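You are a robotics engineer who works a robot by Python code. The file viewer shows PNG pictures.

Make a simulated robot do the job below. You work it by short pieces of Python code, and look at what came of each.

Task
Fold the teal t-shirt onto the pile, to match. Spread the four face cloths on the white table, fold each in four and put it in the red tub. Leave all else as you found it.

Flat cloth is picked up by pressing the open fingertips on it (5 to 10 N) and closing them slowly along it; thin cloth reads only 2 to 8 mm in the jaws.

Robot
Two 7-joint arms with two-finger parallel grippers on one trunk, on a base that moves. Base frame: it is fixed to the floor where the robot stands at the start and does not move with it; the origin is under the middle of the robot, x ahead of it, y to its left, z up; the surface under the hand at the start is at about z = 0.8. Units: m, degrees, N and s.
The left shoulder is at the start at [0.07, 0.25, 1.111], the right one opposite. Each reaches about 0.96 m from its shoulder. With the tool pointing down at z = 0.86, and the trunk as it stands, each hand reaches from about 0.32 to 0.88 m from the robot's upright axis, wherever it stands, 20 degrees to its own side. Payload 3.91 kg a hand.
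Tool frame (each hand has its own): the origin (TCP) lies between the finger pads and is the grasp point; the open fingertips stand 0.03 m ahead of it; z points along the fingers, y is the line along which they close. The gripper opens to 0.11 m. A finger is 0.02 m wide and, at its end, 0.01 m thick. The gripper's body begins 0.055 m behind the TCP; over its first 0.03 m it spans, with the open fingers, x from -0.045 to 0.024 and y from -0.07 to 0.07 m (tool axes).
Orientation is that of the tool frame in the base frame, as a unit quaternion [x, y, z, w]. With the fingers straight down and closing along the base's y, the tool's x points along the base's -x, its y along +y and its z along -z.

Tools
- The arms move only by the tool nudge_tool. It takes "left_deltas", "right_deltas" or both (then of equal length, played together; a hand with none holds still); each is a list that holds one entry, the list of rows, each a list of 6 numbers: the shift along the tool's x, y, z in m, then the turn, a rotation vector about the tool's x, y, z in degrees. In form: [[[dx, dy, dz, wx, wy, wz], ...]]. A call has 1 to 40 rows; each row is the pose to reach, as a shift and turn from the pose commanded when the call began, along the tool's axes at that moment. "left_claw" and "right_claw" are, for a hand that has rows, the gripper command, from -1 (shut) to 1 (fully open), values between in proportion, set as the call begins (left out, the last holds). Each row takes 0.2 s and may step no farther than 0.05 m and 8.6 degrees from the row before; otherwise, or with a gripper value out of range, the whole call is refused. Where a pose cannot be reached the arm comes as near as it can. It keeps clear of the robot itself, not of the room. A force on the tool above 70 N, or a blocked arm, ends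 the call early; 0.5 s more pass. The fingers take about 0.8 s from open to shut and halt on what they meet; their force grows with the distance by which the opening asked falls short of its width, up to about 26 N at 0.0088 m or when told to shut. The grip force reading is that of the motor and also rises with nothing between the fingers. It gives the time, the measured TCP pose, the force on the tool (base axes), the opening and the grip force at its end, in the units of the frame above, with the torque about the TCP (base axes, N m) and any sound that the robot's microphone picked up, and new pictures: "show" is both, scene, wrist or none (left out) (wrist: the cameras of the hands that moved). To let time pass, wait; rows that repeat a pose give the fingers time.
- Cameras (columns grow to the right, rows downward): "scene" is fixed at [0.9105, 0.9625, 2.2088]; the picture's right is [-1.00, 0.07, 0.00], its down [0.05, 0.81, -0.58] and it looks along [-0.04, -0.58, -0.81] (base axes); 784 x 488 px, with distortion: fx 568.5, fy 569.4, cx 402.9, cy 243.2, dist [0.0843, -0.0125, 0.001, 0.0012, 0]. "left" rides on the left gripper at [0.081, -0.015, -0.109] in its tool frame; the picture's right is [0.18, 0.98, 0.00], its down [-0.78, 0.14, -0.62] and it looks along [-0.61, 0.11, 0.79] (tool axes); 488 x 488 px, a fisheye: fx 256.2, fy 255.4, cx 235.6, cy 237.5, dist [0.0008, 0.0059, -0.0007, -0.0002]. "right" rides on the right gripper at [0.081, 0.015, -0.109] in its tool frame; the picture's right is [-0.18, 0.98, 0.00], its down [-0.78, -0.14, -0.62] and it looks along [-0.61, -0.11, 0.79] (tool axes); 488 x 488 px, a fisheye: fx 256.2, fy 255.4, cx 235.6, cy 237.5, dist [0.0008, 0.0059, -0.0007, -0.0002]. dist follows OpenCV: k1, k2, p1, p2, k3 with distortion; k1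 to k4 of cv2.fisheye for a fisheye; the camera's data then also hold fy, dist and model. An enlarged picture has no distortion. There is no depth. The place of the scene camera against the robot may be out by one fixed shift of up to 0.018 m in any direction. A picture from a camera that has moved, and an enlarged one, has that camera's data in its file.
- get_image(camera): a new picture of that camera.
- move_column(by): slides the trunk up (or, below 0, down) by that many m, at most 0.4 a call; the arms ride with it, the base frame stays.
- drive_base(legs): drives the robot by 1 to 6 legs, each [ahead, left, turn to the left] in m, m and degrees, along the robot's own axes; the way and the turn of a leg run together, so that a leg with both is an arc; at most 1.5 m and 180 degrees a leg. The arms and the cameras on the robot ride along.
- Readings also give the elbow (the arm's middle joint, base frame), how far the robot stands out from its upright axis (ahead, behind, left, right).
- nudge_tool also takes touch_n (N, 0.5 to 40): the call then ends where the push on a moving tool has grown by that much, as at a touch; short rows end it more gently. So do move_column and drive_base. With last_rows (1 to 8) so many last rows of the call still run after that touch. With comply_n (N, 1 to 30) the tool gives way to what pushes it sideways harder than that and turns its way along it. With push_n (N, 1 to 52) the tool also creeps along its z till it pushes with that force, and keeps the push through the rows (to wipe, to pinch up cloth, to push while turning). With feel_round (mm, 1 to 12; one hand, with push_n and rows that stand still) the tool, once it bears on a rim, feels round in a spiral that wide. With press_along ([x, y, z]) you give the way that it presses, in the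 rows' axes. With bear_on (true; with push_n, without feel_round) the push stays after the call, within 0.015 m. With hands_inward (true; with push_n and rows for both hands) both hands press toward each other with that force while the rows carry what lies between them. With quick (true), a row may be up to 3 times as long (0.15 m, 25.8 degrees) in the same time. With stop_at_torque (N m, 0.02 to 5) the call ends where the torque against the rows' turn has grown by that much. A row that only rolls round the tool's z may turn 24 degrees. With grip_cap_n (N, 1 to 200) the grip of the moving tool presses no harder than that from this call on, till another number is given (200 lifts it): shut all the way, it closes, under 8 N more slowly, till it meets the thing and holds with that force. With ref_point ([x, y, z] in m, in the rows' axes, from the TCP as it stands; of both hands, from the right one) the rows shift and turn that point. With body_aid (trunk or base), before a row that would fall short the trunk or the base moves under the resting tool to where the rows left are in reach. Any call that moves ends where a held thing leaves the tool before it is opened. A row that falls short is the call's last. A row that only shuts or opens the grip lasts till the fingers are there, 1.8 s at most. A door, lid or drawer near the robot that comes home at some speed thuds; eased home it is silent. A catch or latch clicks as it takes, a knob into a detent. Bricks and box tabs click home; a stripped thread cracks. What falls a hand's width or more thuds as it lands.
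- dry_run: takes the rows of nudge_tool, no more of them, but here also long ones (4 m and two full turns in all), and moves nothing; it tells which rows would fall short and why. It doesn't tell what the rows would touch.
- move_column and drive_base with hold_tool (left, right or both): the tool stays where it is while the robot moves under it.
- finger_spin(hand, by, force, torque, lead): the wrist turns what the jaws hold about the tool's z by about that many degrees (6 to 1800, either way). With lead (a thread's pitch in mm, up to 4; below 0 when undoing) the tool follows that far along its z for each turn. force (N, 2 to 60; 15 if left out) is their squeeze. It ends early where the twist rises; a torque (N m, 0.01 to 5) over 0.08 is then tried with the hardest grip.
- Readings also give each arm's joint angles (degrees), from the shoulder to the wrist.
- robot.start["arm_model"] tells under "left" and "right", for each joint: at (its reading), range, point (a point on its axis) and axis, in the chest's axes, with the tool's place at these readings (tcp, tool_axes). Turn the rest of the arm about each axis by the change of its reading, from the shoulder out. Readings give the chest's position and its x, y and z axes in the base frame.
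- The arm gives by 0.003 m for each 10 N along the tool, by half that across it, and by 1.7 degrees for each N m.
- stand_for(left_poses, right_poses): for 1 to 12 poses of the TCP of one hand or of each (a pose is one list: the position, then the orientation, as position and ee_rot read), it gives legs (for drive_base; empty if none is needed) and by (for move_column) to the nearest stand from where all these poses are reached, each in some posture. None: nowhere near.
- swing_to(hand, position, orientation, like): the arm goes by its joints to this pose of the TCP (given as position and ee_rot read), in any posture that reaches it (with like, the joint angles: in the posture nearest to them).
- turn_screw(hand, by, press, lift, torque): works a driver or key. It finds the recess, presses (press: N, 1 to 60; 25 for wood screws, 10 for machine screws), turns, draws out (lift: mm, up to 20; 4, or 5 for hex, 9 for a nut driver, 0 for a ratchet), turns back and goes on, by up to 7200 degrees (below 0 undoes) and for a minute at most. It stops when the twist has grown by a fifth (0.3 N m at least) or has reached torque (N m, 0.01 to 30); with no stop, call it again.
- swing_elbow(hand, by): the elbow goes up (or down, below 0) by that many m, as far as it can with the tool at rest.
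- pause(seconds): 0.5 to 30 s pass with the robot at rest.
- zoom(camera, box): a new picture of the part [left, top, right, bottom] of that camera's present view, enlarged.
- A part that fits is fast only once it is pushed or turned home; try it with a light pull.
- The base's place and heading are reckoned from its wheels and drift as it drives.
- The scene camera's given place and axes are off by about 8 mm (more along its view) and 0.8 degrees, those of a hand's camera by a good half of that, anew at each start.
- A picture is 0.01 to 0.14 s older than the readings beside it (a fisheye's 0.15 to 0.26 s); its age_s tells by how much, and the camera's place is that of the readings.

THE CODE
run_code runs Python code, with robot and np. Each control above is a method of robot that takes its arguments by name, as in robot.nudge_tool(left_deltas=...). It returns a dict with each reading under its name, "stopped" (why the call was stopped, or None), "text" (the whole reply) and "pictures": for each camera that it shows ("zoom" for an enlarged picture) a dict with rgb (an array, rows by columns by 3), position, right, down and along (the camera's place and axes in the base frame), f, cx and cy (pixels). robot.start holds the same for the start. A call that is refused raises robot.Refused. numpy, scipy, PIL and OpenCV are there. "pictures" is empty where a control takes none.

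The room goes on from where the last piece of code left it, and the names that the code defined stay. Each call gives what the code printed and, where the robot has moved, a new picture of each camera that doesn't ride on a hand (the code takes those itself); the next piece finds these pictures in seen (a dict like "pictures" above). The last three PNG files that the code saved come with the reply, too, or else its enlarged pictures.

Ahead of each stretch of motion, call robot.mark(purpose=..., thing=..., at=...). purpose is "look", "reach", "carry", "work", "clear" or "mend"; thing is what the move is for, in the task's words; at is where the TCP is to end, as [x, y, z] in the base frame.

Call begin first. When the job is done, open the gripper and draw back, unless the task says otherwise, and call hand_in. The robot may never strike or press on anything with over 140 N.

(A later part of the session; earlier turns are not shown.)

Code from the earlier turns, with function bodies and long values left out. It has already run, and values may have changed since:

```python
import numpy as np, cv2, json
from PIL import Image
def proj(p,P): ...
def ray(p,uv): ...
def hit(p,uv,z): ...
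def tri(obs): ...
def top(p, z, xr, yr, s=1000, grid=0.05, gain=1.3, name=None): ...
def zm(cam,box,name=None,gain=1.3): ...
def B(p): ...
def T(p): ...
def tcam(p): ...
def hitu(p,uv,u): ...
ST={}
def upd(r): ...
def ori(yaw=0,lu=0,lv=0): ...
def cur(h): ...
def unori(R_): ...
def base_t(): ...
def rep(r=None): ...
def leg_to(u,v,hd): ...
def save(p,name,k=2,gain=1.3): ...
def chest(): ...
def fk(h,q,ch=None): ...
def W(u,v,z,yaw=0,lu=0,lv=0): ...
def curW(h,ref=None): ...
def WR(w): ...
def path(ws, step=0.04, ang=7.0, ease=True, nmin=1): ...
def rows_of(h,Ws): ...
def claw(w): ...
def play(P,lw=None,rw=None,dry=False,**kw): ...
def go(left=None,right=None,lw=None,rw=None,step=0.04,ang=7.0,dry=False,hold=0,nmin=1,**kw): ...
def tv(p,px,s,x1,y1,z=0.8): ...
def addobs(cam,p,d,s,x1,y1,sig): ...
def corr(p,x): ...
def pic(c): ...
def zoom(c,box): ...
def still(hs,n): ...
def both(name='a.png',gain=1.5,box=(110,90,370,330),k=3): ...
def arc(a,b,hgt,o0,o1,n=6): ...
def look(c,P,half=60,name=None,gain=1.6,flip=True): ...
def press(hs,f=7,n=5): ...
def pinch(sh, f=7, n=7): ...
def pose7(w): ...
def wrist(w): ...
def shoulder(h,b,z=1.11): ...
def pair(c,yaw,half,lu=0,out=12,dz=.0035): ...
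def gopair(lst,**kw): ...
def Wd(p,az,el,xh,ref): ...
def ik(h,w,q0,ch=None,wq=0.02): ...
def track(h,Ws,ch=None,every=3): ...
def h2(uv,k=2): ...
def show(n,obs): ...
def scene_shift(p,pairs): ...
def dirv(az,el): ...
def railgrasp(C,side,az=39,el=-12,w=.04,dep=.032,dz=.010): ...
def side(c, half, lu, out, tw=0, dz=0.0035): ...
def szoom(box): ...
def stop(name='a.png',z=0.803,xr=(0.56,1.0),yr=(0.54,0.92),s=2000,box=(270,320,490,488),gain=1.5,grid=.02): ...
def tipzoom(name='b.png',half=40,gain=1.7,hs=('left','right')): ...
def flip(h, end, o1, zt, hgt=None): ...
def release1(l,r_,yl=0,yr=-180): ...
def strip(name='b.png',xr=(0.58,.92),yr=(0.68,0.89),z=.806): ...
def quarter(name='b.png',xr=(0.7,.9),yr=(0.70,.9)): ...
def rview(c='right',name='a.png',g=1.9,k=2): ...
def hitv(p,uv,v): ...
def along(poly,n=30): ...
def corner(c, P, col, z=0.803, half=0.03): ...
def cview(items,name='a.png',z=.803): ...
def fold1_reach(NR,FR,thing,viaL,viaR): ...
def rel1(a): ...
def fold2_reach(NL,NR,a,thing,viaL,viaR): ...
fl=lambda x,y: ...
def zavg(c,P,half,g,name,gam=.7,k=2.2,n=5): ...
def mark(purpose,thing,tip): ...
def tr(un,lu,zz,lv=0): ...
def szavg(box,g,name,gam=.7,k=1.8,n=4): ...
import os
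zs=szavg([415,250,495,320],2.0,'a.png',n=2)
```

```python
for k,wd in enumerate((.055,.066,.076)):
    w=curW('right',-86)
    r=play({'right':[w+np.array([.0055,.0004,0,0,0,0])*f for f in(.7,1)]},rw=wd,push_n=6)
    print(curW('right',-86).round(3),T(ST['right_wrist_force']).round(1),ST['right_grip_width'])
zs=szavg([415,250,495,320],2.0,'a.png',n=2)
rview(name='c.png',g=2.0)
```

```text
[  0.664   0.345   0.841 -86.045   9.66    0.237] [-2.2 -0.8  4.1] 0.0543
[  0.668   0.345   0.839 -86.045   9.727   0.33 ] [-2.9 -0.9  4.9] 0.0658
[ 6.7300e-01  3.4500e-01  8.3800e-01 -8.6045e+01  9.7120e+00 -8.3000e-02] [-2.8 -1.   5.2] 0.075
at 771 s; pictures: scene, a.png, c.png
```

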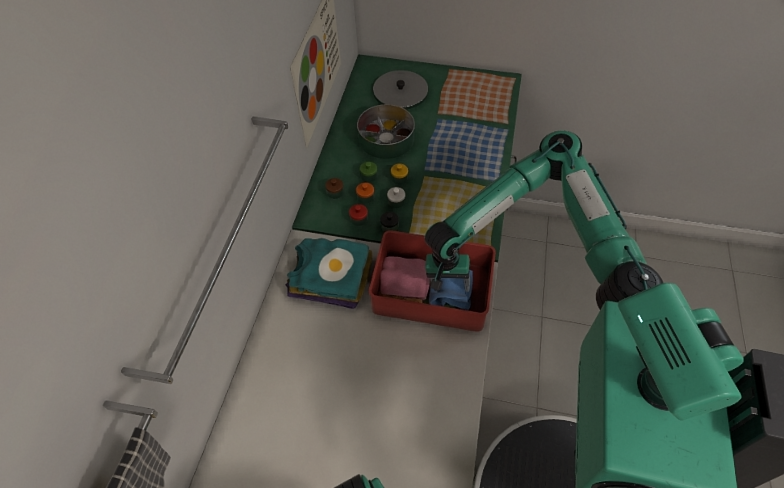

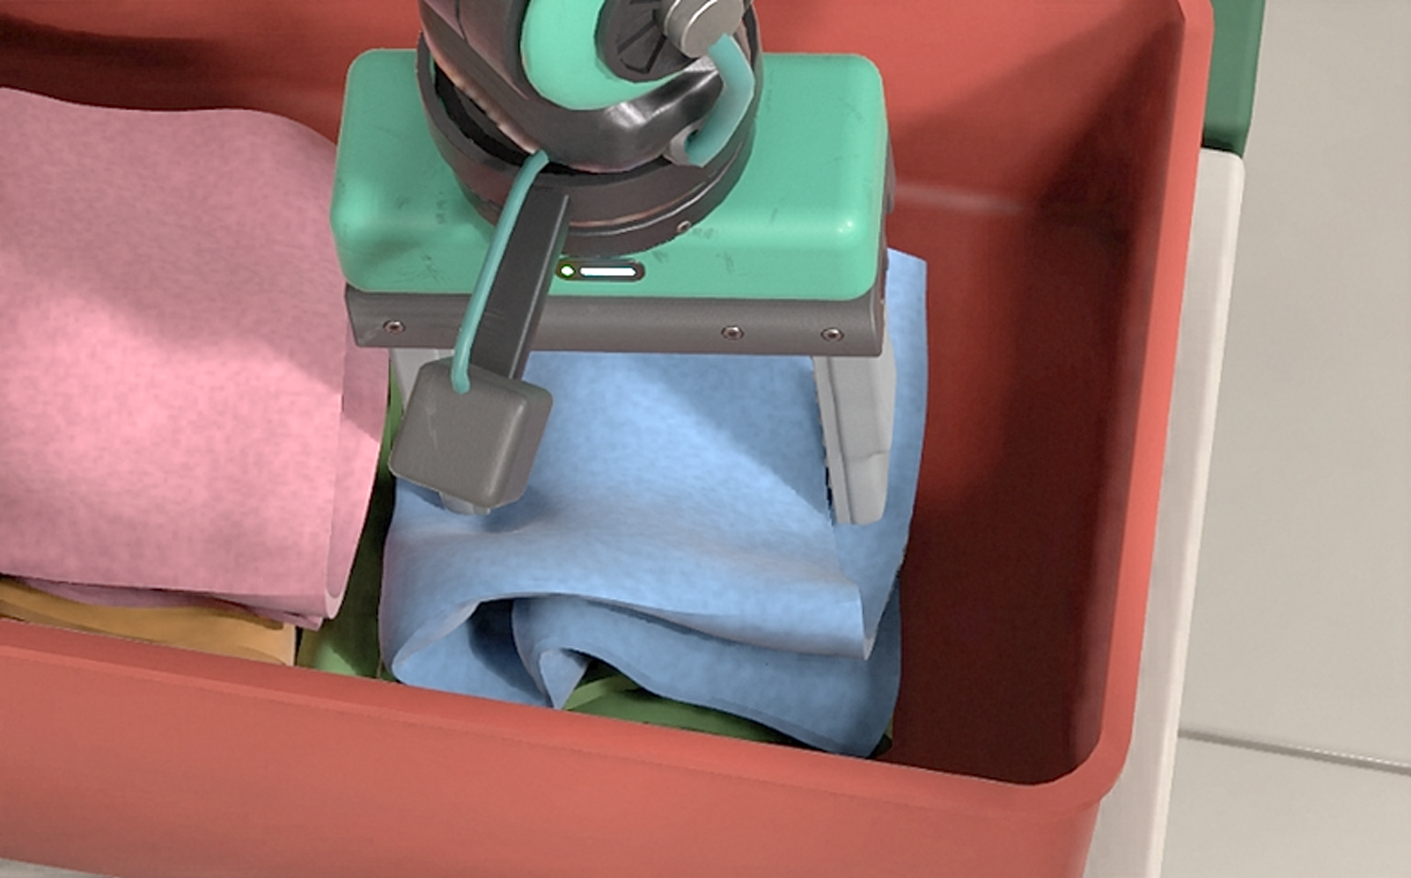

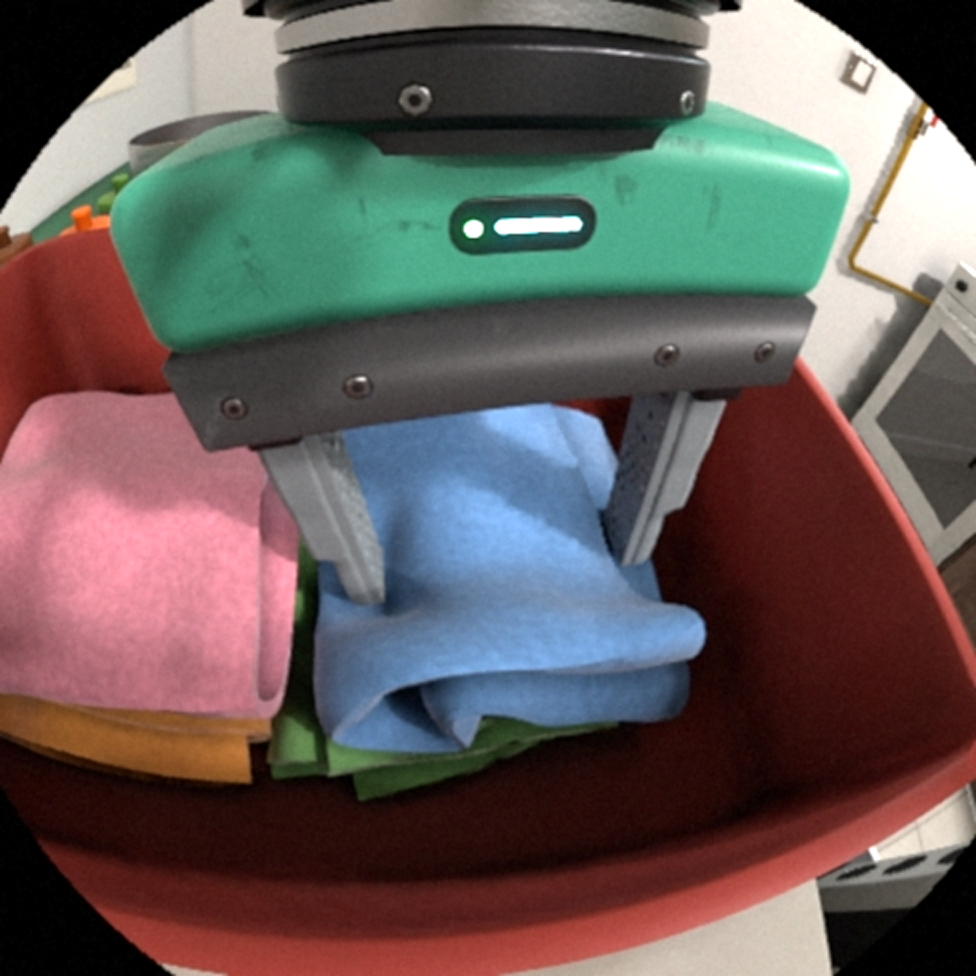

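```python
w=curW('right',-86)
r=play({'right':[w+np.array([-.021,-.001,0,0,0,0])*f for f in(.25,.6,.9,1)]},push_n=4)
print(curW('right',-86).round(3),T(ST['right_wrist_force']).round(1))
Rw=[W(.656,.344,.875,-88,8,0),W(.672,.343,.905,-125,2,0),W(.685,.342,.90,-174,-4,0)]
r=go(right=Rw,dry=True)
if 'short' not in r['text']:
    r=go(right=Rw[:1],step=.02)
    r=go(right=Rw[1:],rw=.034,ang=8.3); rep()
    zs=szavg([415,250,495,320],2.0,'a.png',n=2)
    rview(name='c.png',g=2.0)
```

```text
[  0.654   0.344   0.839 -86.045   9.393  -0.135] [ 0.9 -0.7  3.2]
15 rows: every row is in reach
left tip [0.758  0.9697 0.9993] ori [-44.9  -0.3   7.9] F [-0.   0.2  0.1] w 0.0801 gf 0.1 q [113.2, 57.8, -104.4, 110.3, 107.9, -84.3, 6.4] elb [0.51 1.28 1.21]
right tip [0.6841 0.3416 0.8998] ori [-173.8   -4.3   -0.2] F [-0.6 -0.5  0.2] w 0.0342 gf 0.0 q [104.4, 73.9, -106.7, 124.9, -91.7, 82.5, 44.1] elb [0.41 0.07 1.15]
base [ 0.224  0.702 -0.5  ] chest z 1.1227 t 775.8
at 776 s; pictures: scene, a.png, c.png
```

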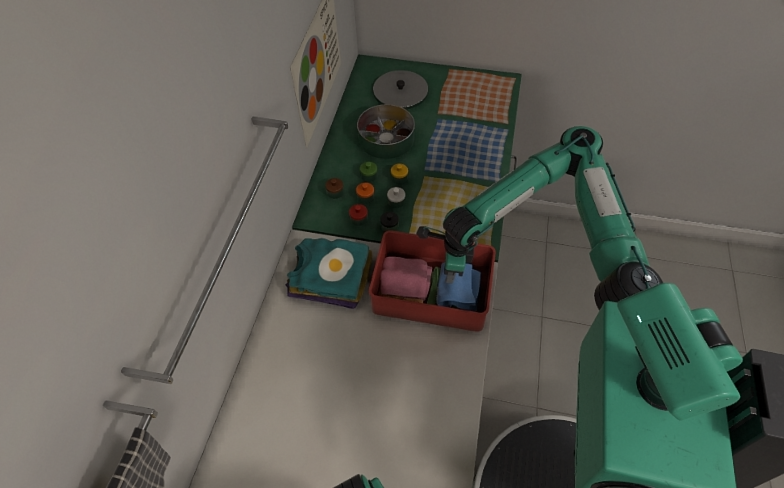

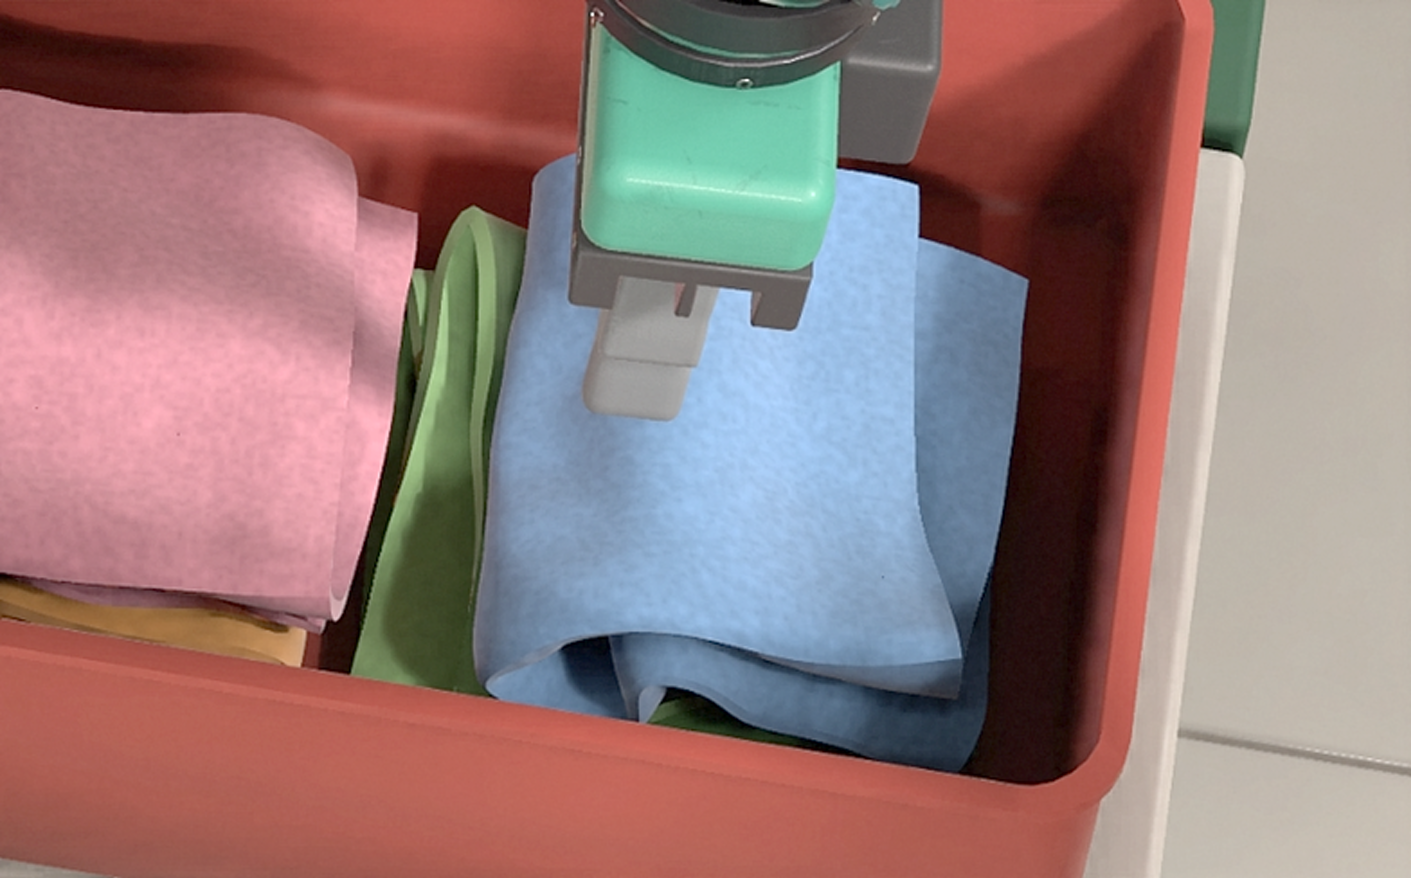

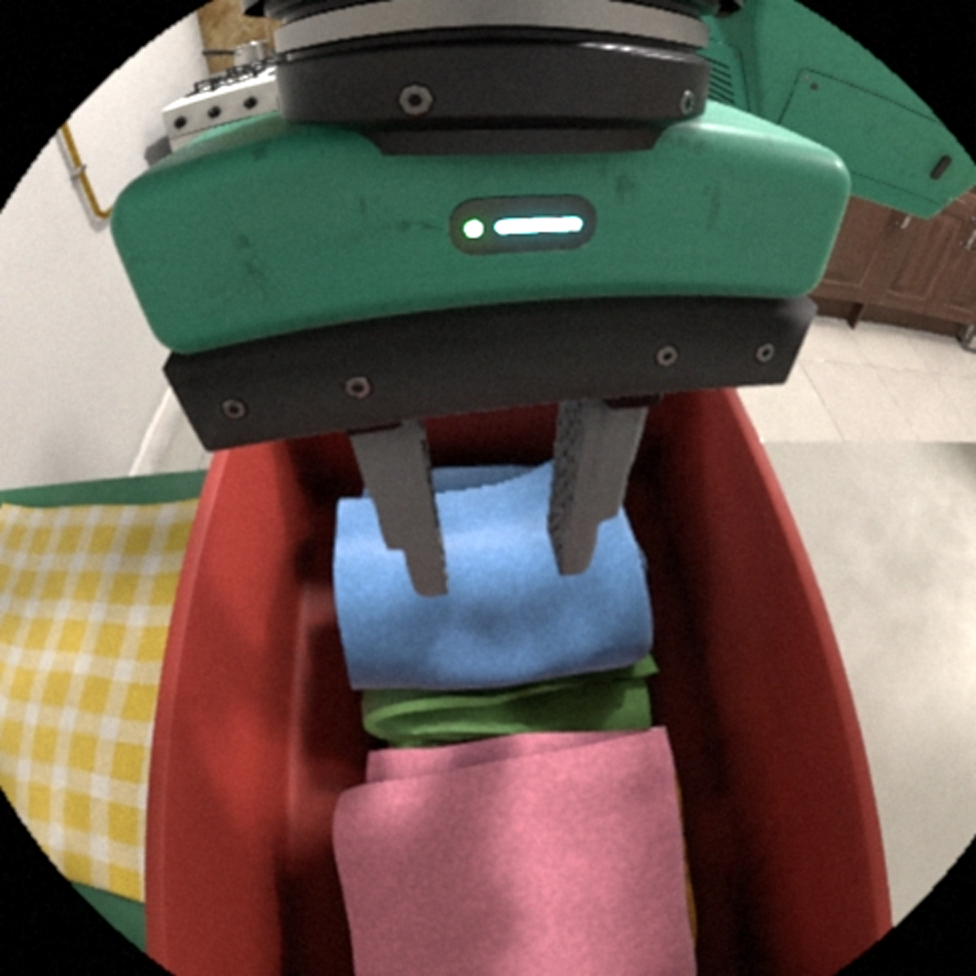

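```python
print(hit(zs,(492/1.8,440/1.8),.85).round(3),hit(zs,(640/1.8,700/1.8),.845).round(3),hit(zs,(1005/1.8,460/1.8),.84).round(3))
mark('mend','blue face cloth',[.718,.345,.845])
r=go(right=[W(.692,.345,.87,-176,0,0),W(.694,.345,.843,-176,0,0)],rw=.04,step=.015)
r=press(['right'],f=5,n=3); print(curW('right',-176).round(3),T(ST['right_wrist_force']).round(1))
szavg([415,250,495,320],2.0,'b.png',n=2)
r=pinch({'right':[0,0]},f=5,n=6); print(curW('right',-176).round(3),ST['right_grip_width'])
if ST['right_grip_width']>.004:
    w=curW('right',-176)
    r=go(right=[w+[.002,0,.018,0,0,0],w+[.012,0,.034,0,0,0],w+[.024,.001,.032,0,-2,0]],step=.01); rep()
zs=szavg([415,250,495,320],2.0,'a.png',n=2)
rview(name='c.png',g=2.0)
```

```text
[0.708 0.352 0.85 ] [0.667 0.407 0.845] [0.597 0.33  0.84 ]
[   0.695    0.345    0.843 -175.912    0.284    0.394] [-0.7 -0.3  3.2]
[ 6.95000e-01  3.46000e-01  8.36000e-01 -1.75798e+02 -3.70000e-02
  2.26000e-01] 0.0087
left tip [0.7579 0.9697 0.9993] ori [-44.9  -0.3   7.9] F [0.2 0.3 0. ] w 0.0801 gf 0.2 q [113.0, 57.9, -104.5, 110.5, 107.6, -84.0, 6.4] elb [0.51 1.28 1.21]
right tip [0.7184 0.3454 0.8663] ori [-176.3   -1.8    0.2] F [-0.5 -0.6 -0.4] w 0.0081 gf 14.9 q [99.1, 68.2, -106.9, 117.5, -92.5, 79.8, 44.9] elb [0.45 0.09 1.15]
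base [ 0.224  0.702 -0.5  ] chest z 1.1256 t 784.9
at 785 s; pictures: scene, b.png, a.png, c.png
```

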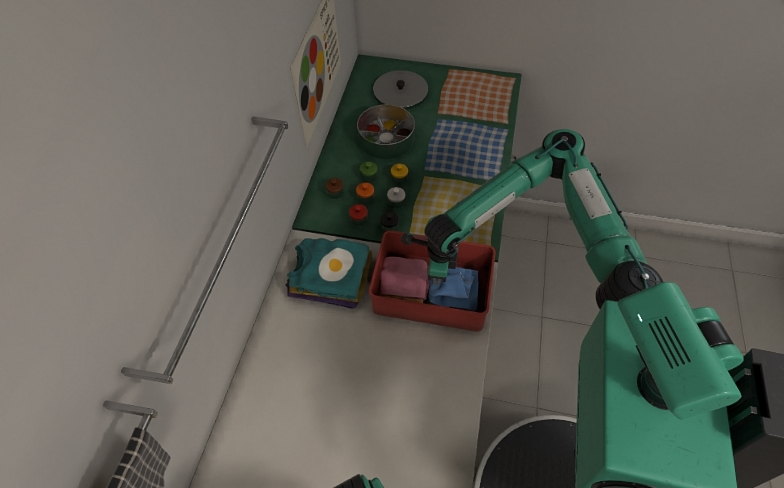

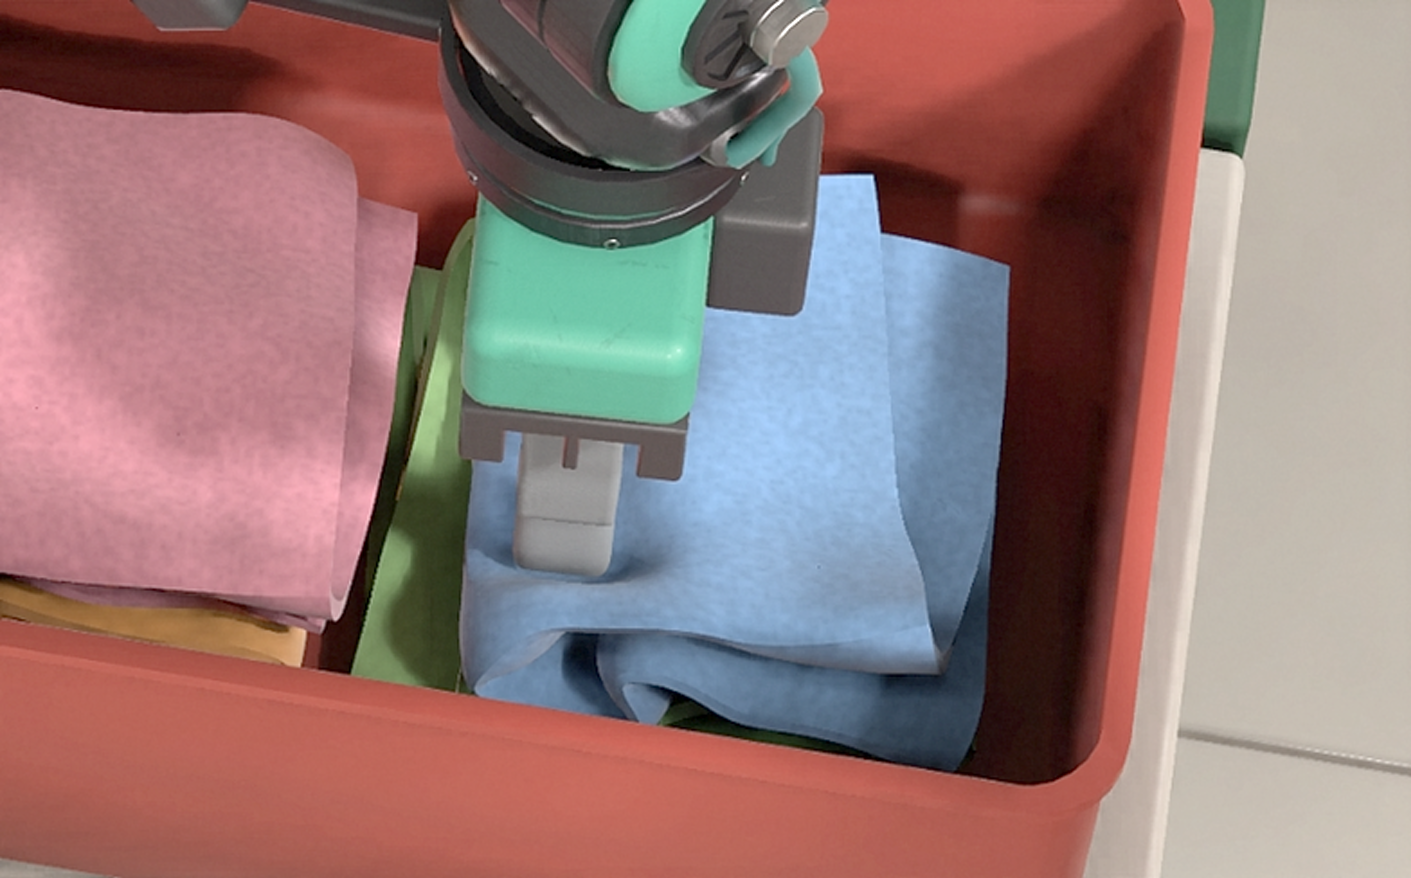

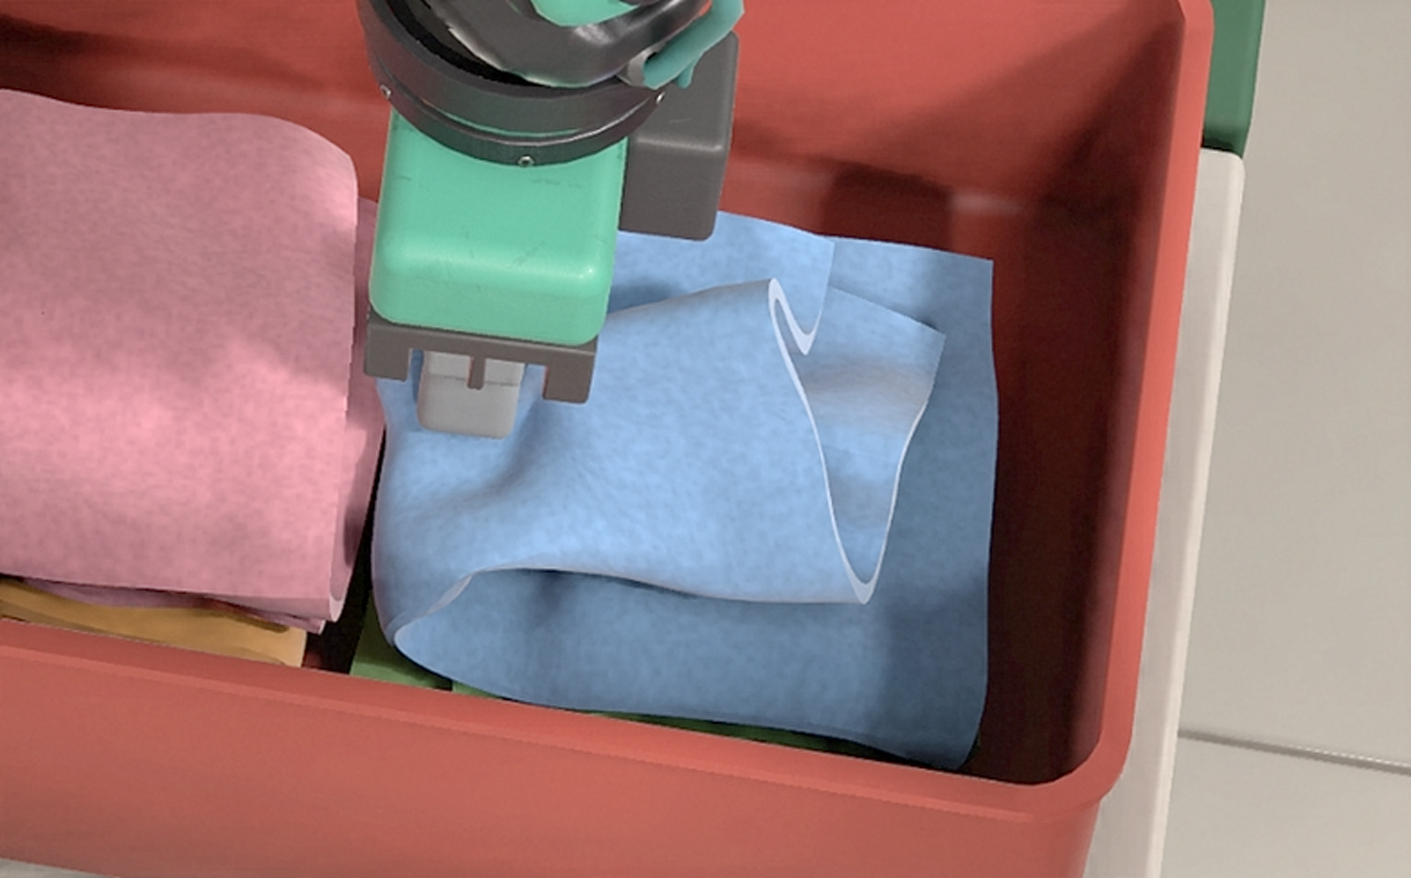

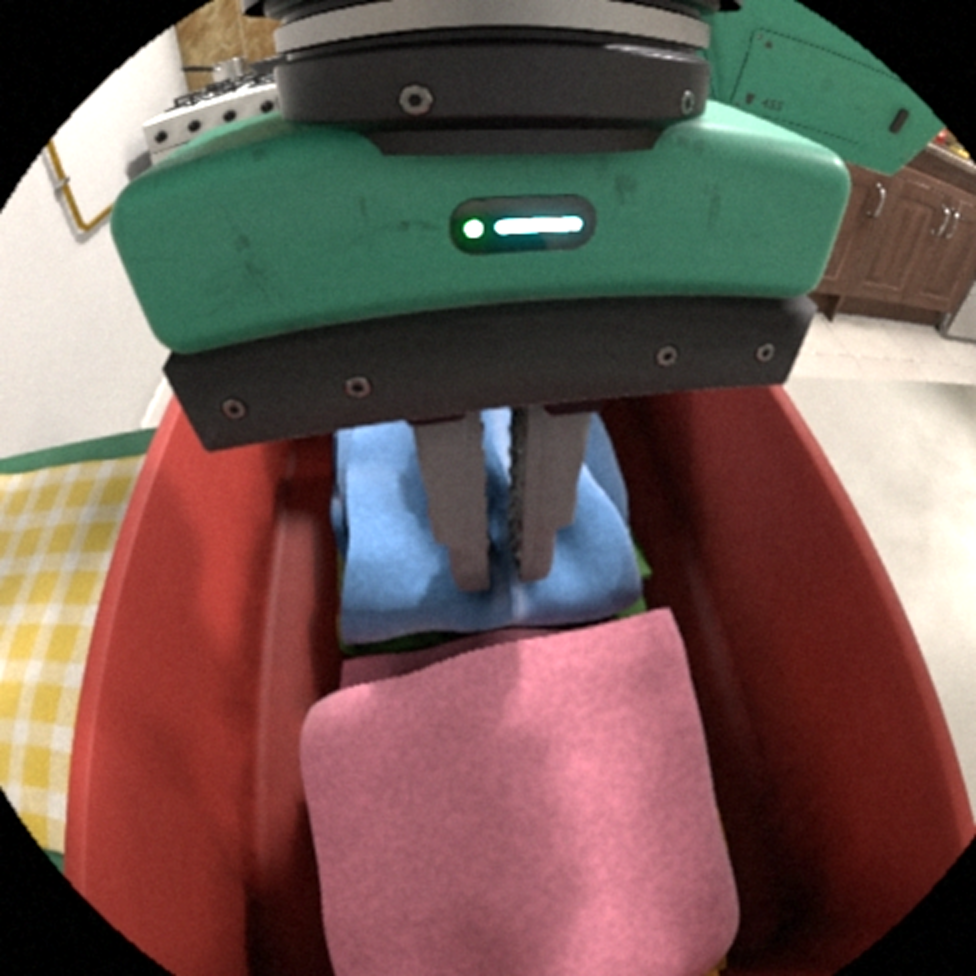

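```python
r=go(right=[W(.714,.347,.853,-176,-3,0)],step=.01)
w=curW('right',-176)
r=play({'right':[w+np.array([-.005,.002,-.013,0,0,0])*k for k in(.35,.7,.95,1)]},rw=.062); rep()
szavg([415,250,495,320],2.0,'b.png',n=2)
mark('clear','blue face cloth',[.71,.345,.90])
r=go(right=[W(.709,.348,.865,-176,-2,0),W(.712,.345,.905,-176,0,0)],step=.02); rep()
zs=szavg([415,250,495,320],2.0,'a.png',n=2)
rview(name='c.png',g=2.0)
```

```text
left tip [0.758  0.9698 0.9992] ori [-44.9  -0.3   8. ] F [0.2 0.3 0.1] w 0.0801 gf 0.1 q [113.0, 57.9, -104.5, 110.5, 107.6, -84.0, 6.4] elb [0.51 1.28 1.21]
right tip [0.7092 0.3495 0.8413] ori [-175.8   -2.8    0. ] F [ 0.3 -0.8  1.4] w 0.0619 gf 0.1 q [96.4, 68.8, -107.8, 119.3, -96.2, 76.6, 46.4] elb [0.45 0.08 1.14]
base [ 0.224  0.702 -0.5  ] chest z 1.1257 t 787.1
left tip [0.7581 0.9698 0.9991] ori [-44.9  -0.3   8. ] F [0.2 0.3 0.1] w 0.0801 gf 0.2 q [113.0, 57.9, -104.5, 110.5, 107.6, -84.0, 6.4] elb [0.51 1.28 1.21]
right tip [0.7115 0.3448 0.9042] ori [-175.9   -0.3   -0.2] F [-0.3 -0.4  0. ] w 0.0622 gf 0.1 q [101.2, 69.0, -103.1, 117.9, -88.0, 85.4, 43.8] elb [0.44 0.08 1.15]
base [ 0.224  0.702 -0.5  ] chest z 1.1256 t 788.4
at 788 s; pictures: scene, b.png, a.png, c.png
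```

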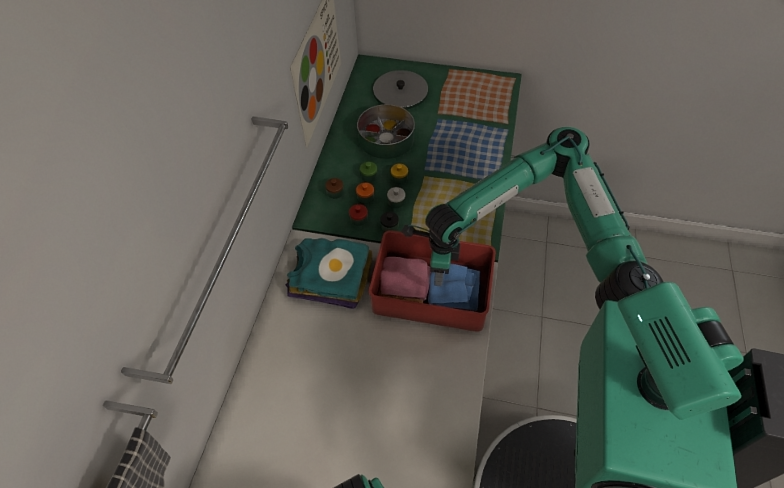

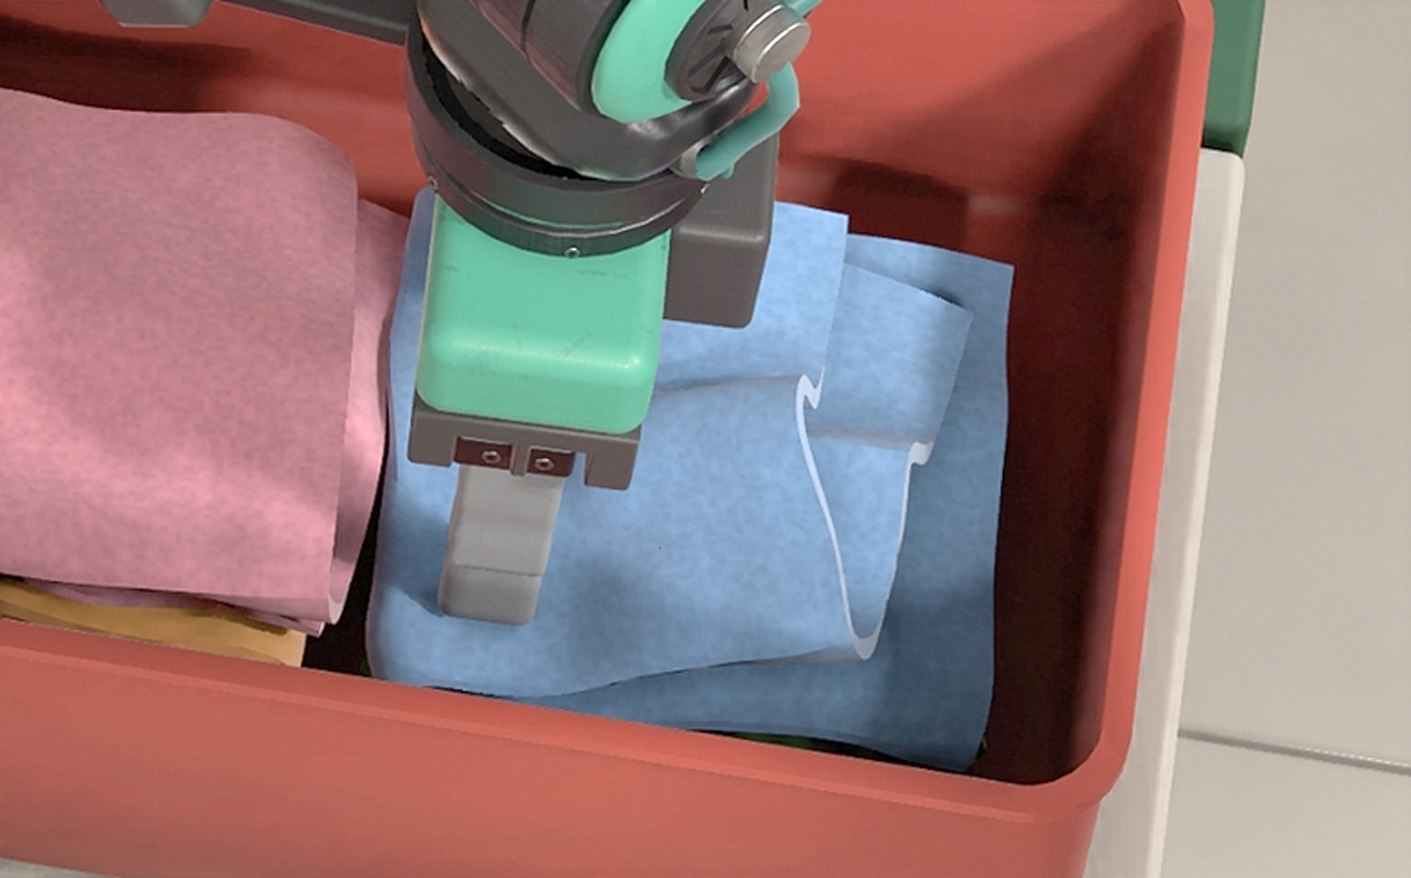

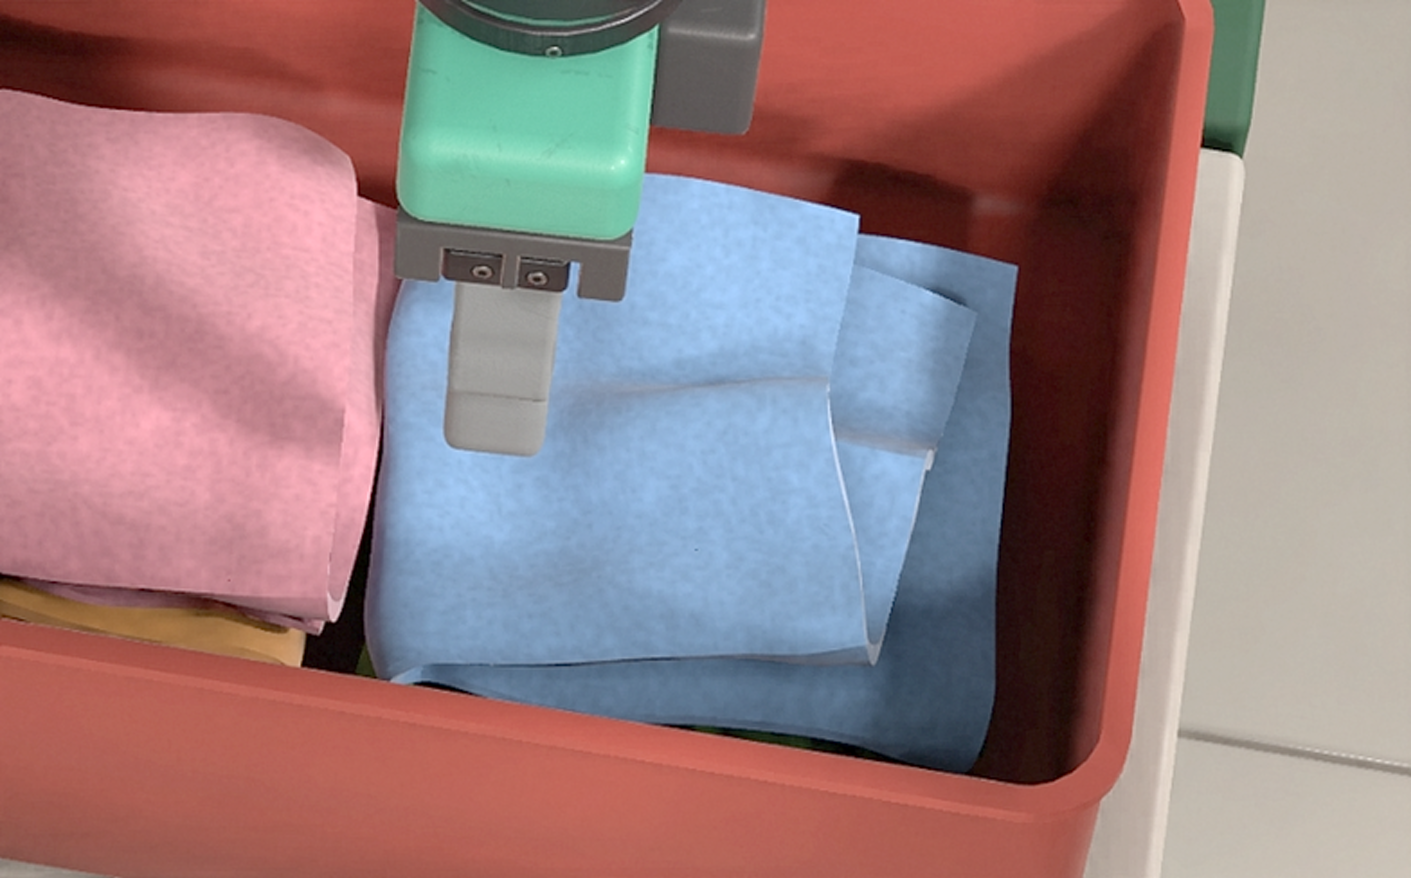

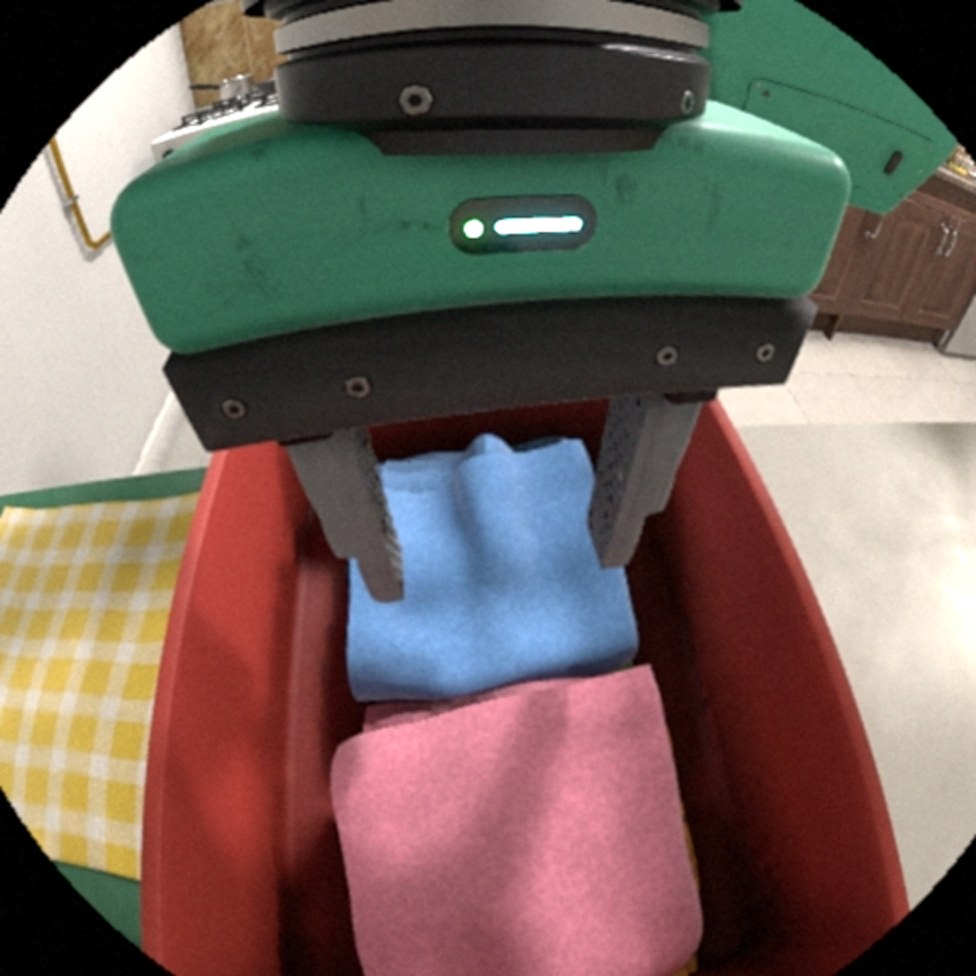

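```python
zr=zavg('right',(.635,.335,.85),58,2.2,'b0.png',k=2); Image.open('b0.png').rotate(180).save('b.png'); os.remove('b0.png')
for k,(x,y,zz) in {'c1':(858,214,.848),'c2':(976,313,.843),'c3':(1018,266,.836),'f1 top':(876,662,.85),'f1 bot':(975,765,.835),'ruck end':(828,382,.865),'ruck start':(580,395,.855),'ruck2':(932,452,.855)}.items():
    print(k,hit(zs,(x/1.8,y/1.8),zz).round(3))
```

```text
c1 [0.637 0.277 0.848]
c2 [0.608 0.295 0.843]
c3 [0.6   0.276 0.836]
f1 top [0.618 0.391 0.85 ]
f1 bot [0.594 0.403 0.835]
ruck end [0.638 0.333 0.865]
ruck start [0.69  0.34  0.855]
ruck2 [0.613 0.34  0.855]
at 788 s; pictures: b.png
```

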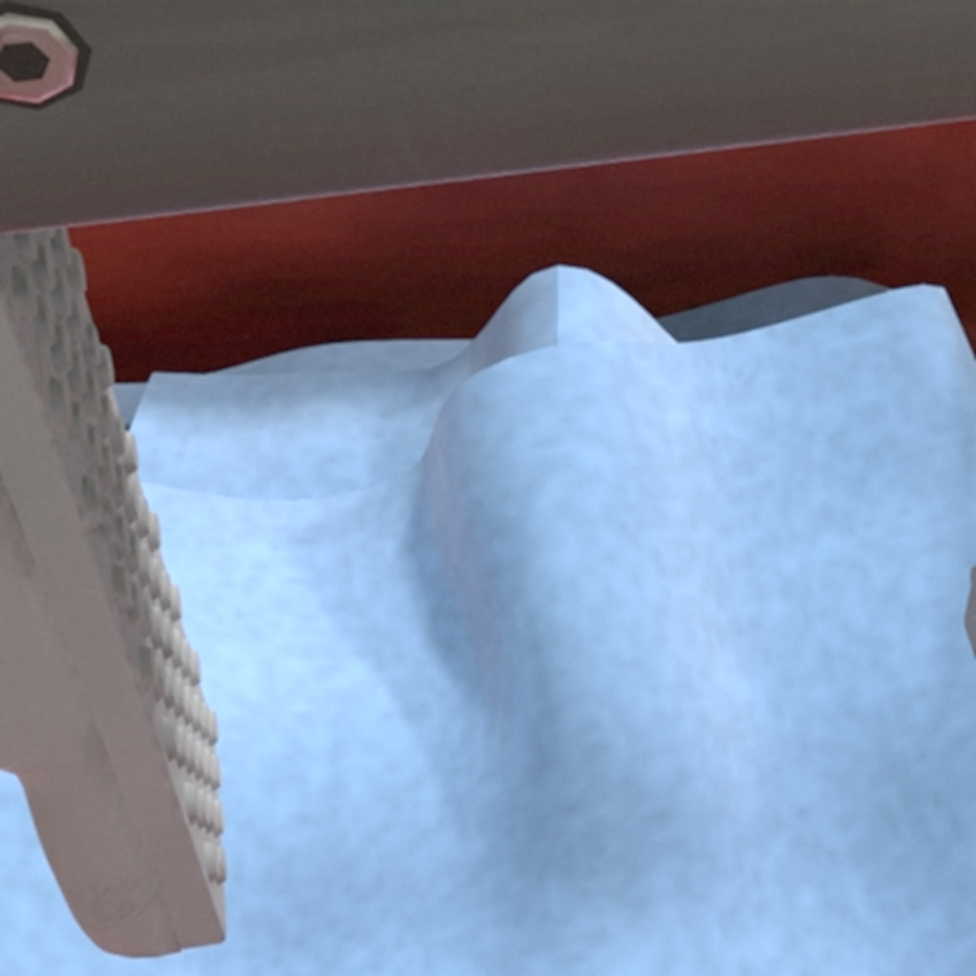

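```python
f=lambda x,y:(487.5-x/2,487.5-y/2)
for k,a_,b_ in(('c2',(152,373),(976,313)),('f1',(940,287),(876,655)),('ruck2',(558,265),(932,452)),('ruck1',(500,362),(828,382)),('l1 valley',(300,500),(842,320))):
    X,e=tri([(zr,f(*a_)),(zs,(b_[0]/1.8,b_[1]/1.8))]); print(k,X.round(4),np.round(e,4))
for k,a_,zz in(('l1 end a',(150,485),.85),('l1 end b',(300,500),.85),('l1 foot',(410,480),.852),('l1 crest',(560,345),.868),('l1 end c',(700,343),.86)):
    print(k,hit(zr,f(*a_),zz).round(3))
```

```text
c2 [0.6068 0.292  0.8424] [0.0022 0.0022]
f1 [0.6178 0.3935 0.8595] [0.0014 0.0014]
ruck2 [0.6131 0.3451 0.8644] [0.0006 0.0006]
ruck1 [0.6374 0.3372 0.8733] [0.0008 0.0008]
l1 valley [0.6373 0.3104 0.8535] [0.0011 0.0011]
l1 end a [0.631 0.292 0.85 ]
l1 end b [0.635 0.311 0.85 ]
l1 foot [0.635 0.324 0.852]
l1 crest [0.63  0.344 0.868]
l1 end c [0.623 0.361 0.86 ]
at 788 s; pictures: none, as the robot has not moved
```

```python
mark('mend','blue face cloth',[.634,.40,.853])
r=go(right=[W(.67,.312,.89,-176,0,0),W(.643,.300,.868,-176,0,0),W(.641,.303,.8535,-176,0,0)],rw=0,step=.02,grip_cap_n=10); rep()
r=go(right=[W(.639,.335,.851,-176,0,0),W(.636,.37,.851,-176,0,0),W(.634,.398,.852,-176,0,0)],step=.012); rep()
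zs=szavg([415,250,495,320],2.0,'a.png',n=2)
rview(name='c.png',g=2.0)
```

```text
left tip [0.758  0.9696 0.9991] ori [-44.9  -0.2   8. ] F [0.  0.2 0. ] w 0.0801 gf 0.1 q [112.9, 57.8, -104.5, 110.4, 107.6, -84.0, 6.4] elb [0.51 1.28 1.21]
right tip [0.6407 0.3034 0.8536] ori [-1.761e+02  2.000e-01  1.000e-01] F [-0.5 -0.5  0. ] w 0.0274 gf 0.1 q [96.0, 81.1, -105.3, 126.5, -95.0, 82.1, 41.3] elb [0.37 0.06 1.13]
base [ 0.224  0.702 -0.5  ] chest z 1.1256 t 790.3
left tip [0.7577 0.9697 0.999 ] ori [-44.9  -0.2   8. ] F [-0.2  0.3  0.3] w 0.0801 gf 0.2 q [113.6, 57.8, -105.0, 110.4, 108.0, -84.0, 6.3] elb [0.51 1.28 1.21]
right tip [0.634  0.3976 0.8514] ori [-1.758e+02 -0.000e+00  1.000e-01] F [-0.6 -1.  -0.1] w 0.0 gf 0.1 q [98.9, 68.8, -109.6, 132.1, -95.4, 79.6, 58.5] elb [0.45 0.08 1.14]
base [ 0.224  0.702 -0.5  ] chest z 1.1232 t 792.9
at 793 s; pictures: scene, a.png, c.png
```

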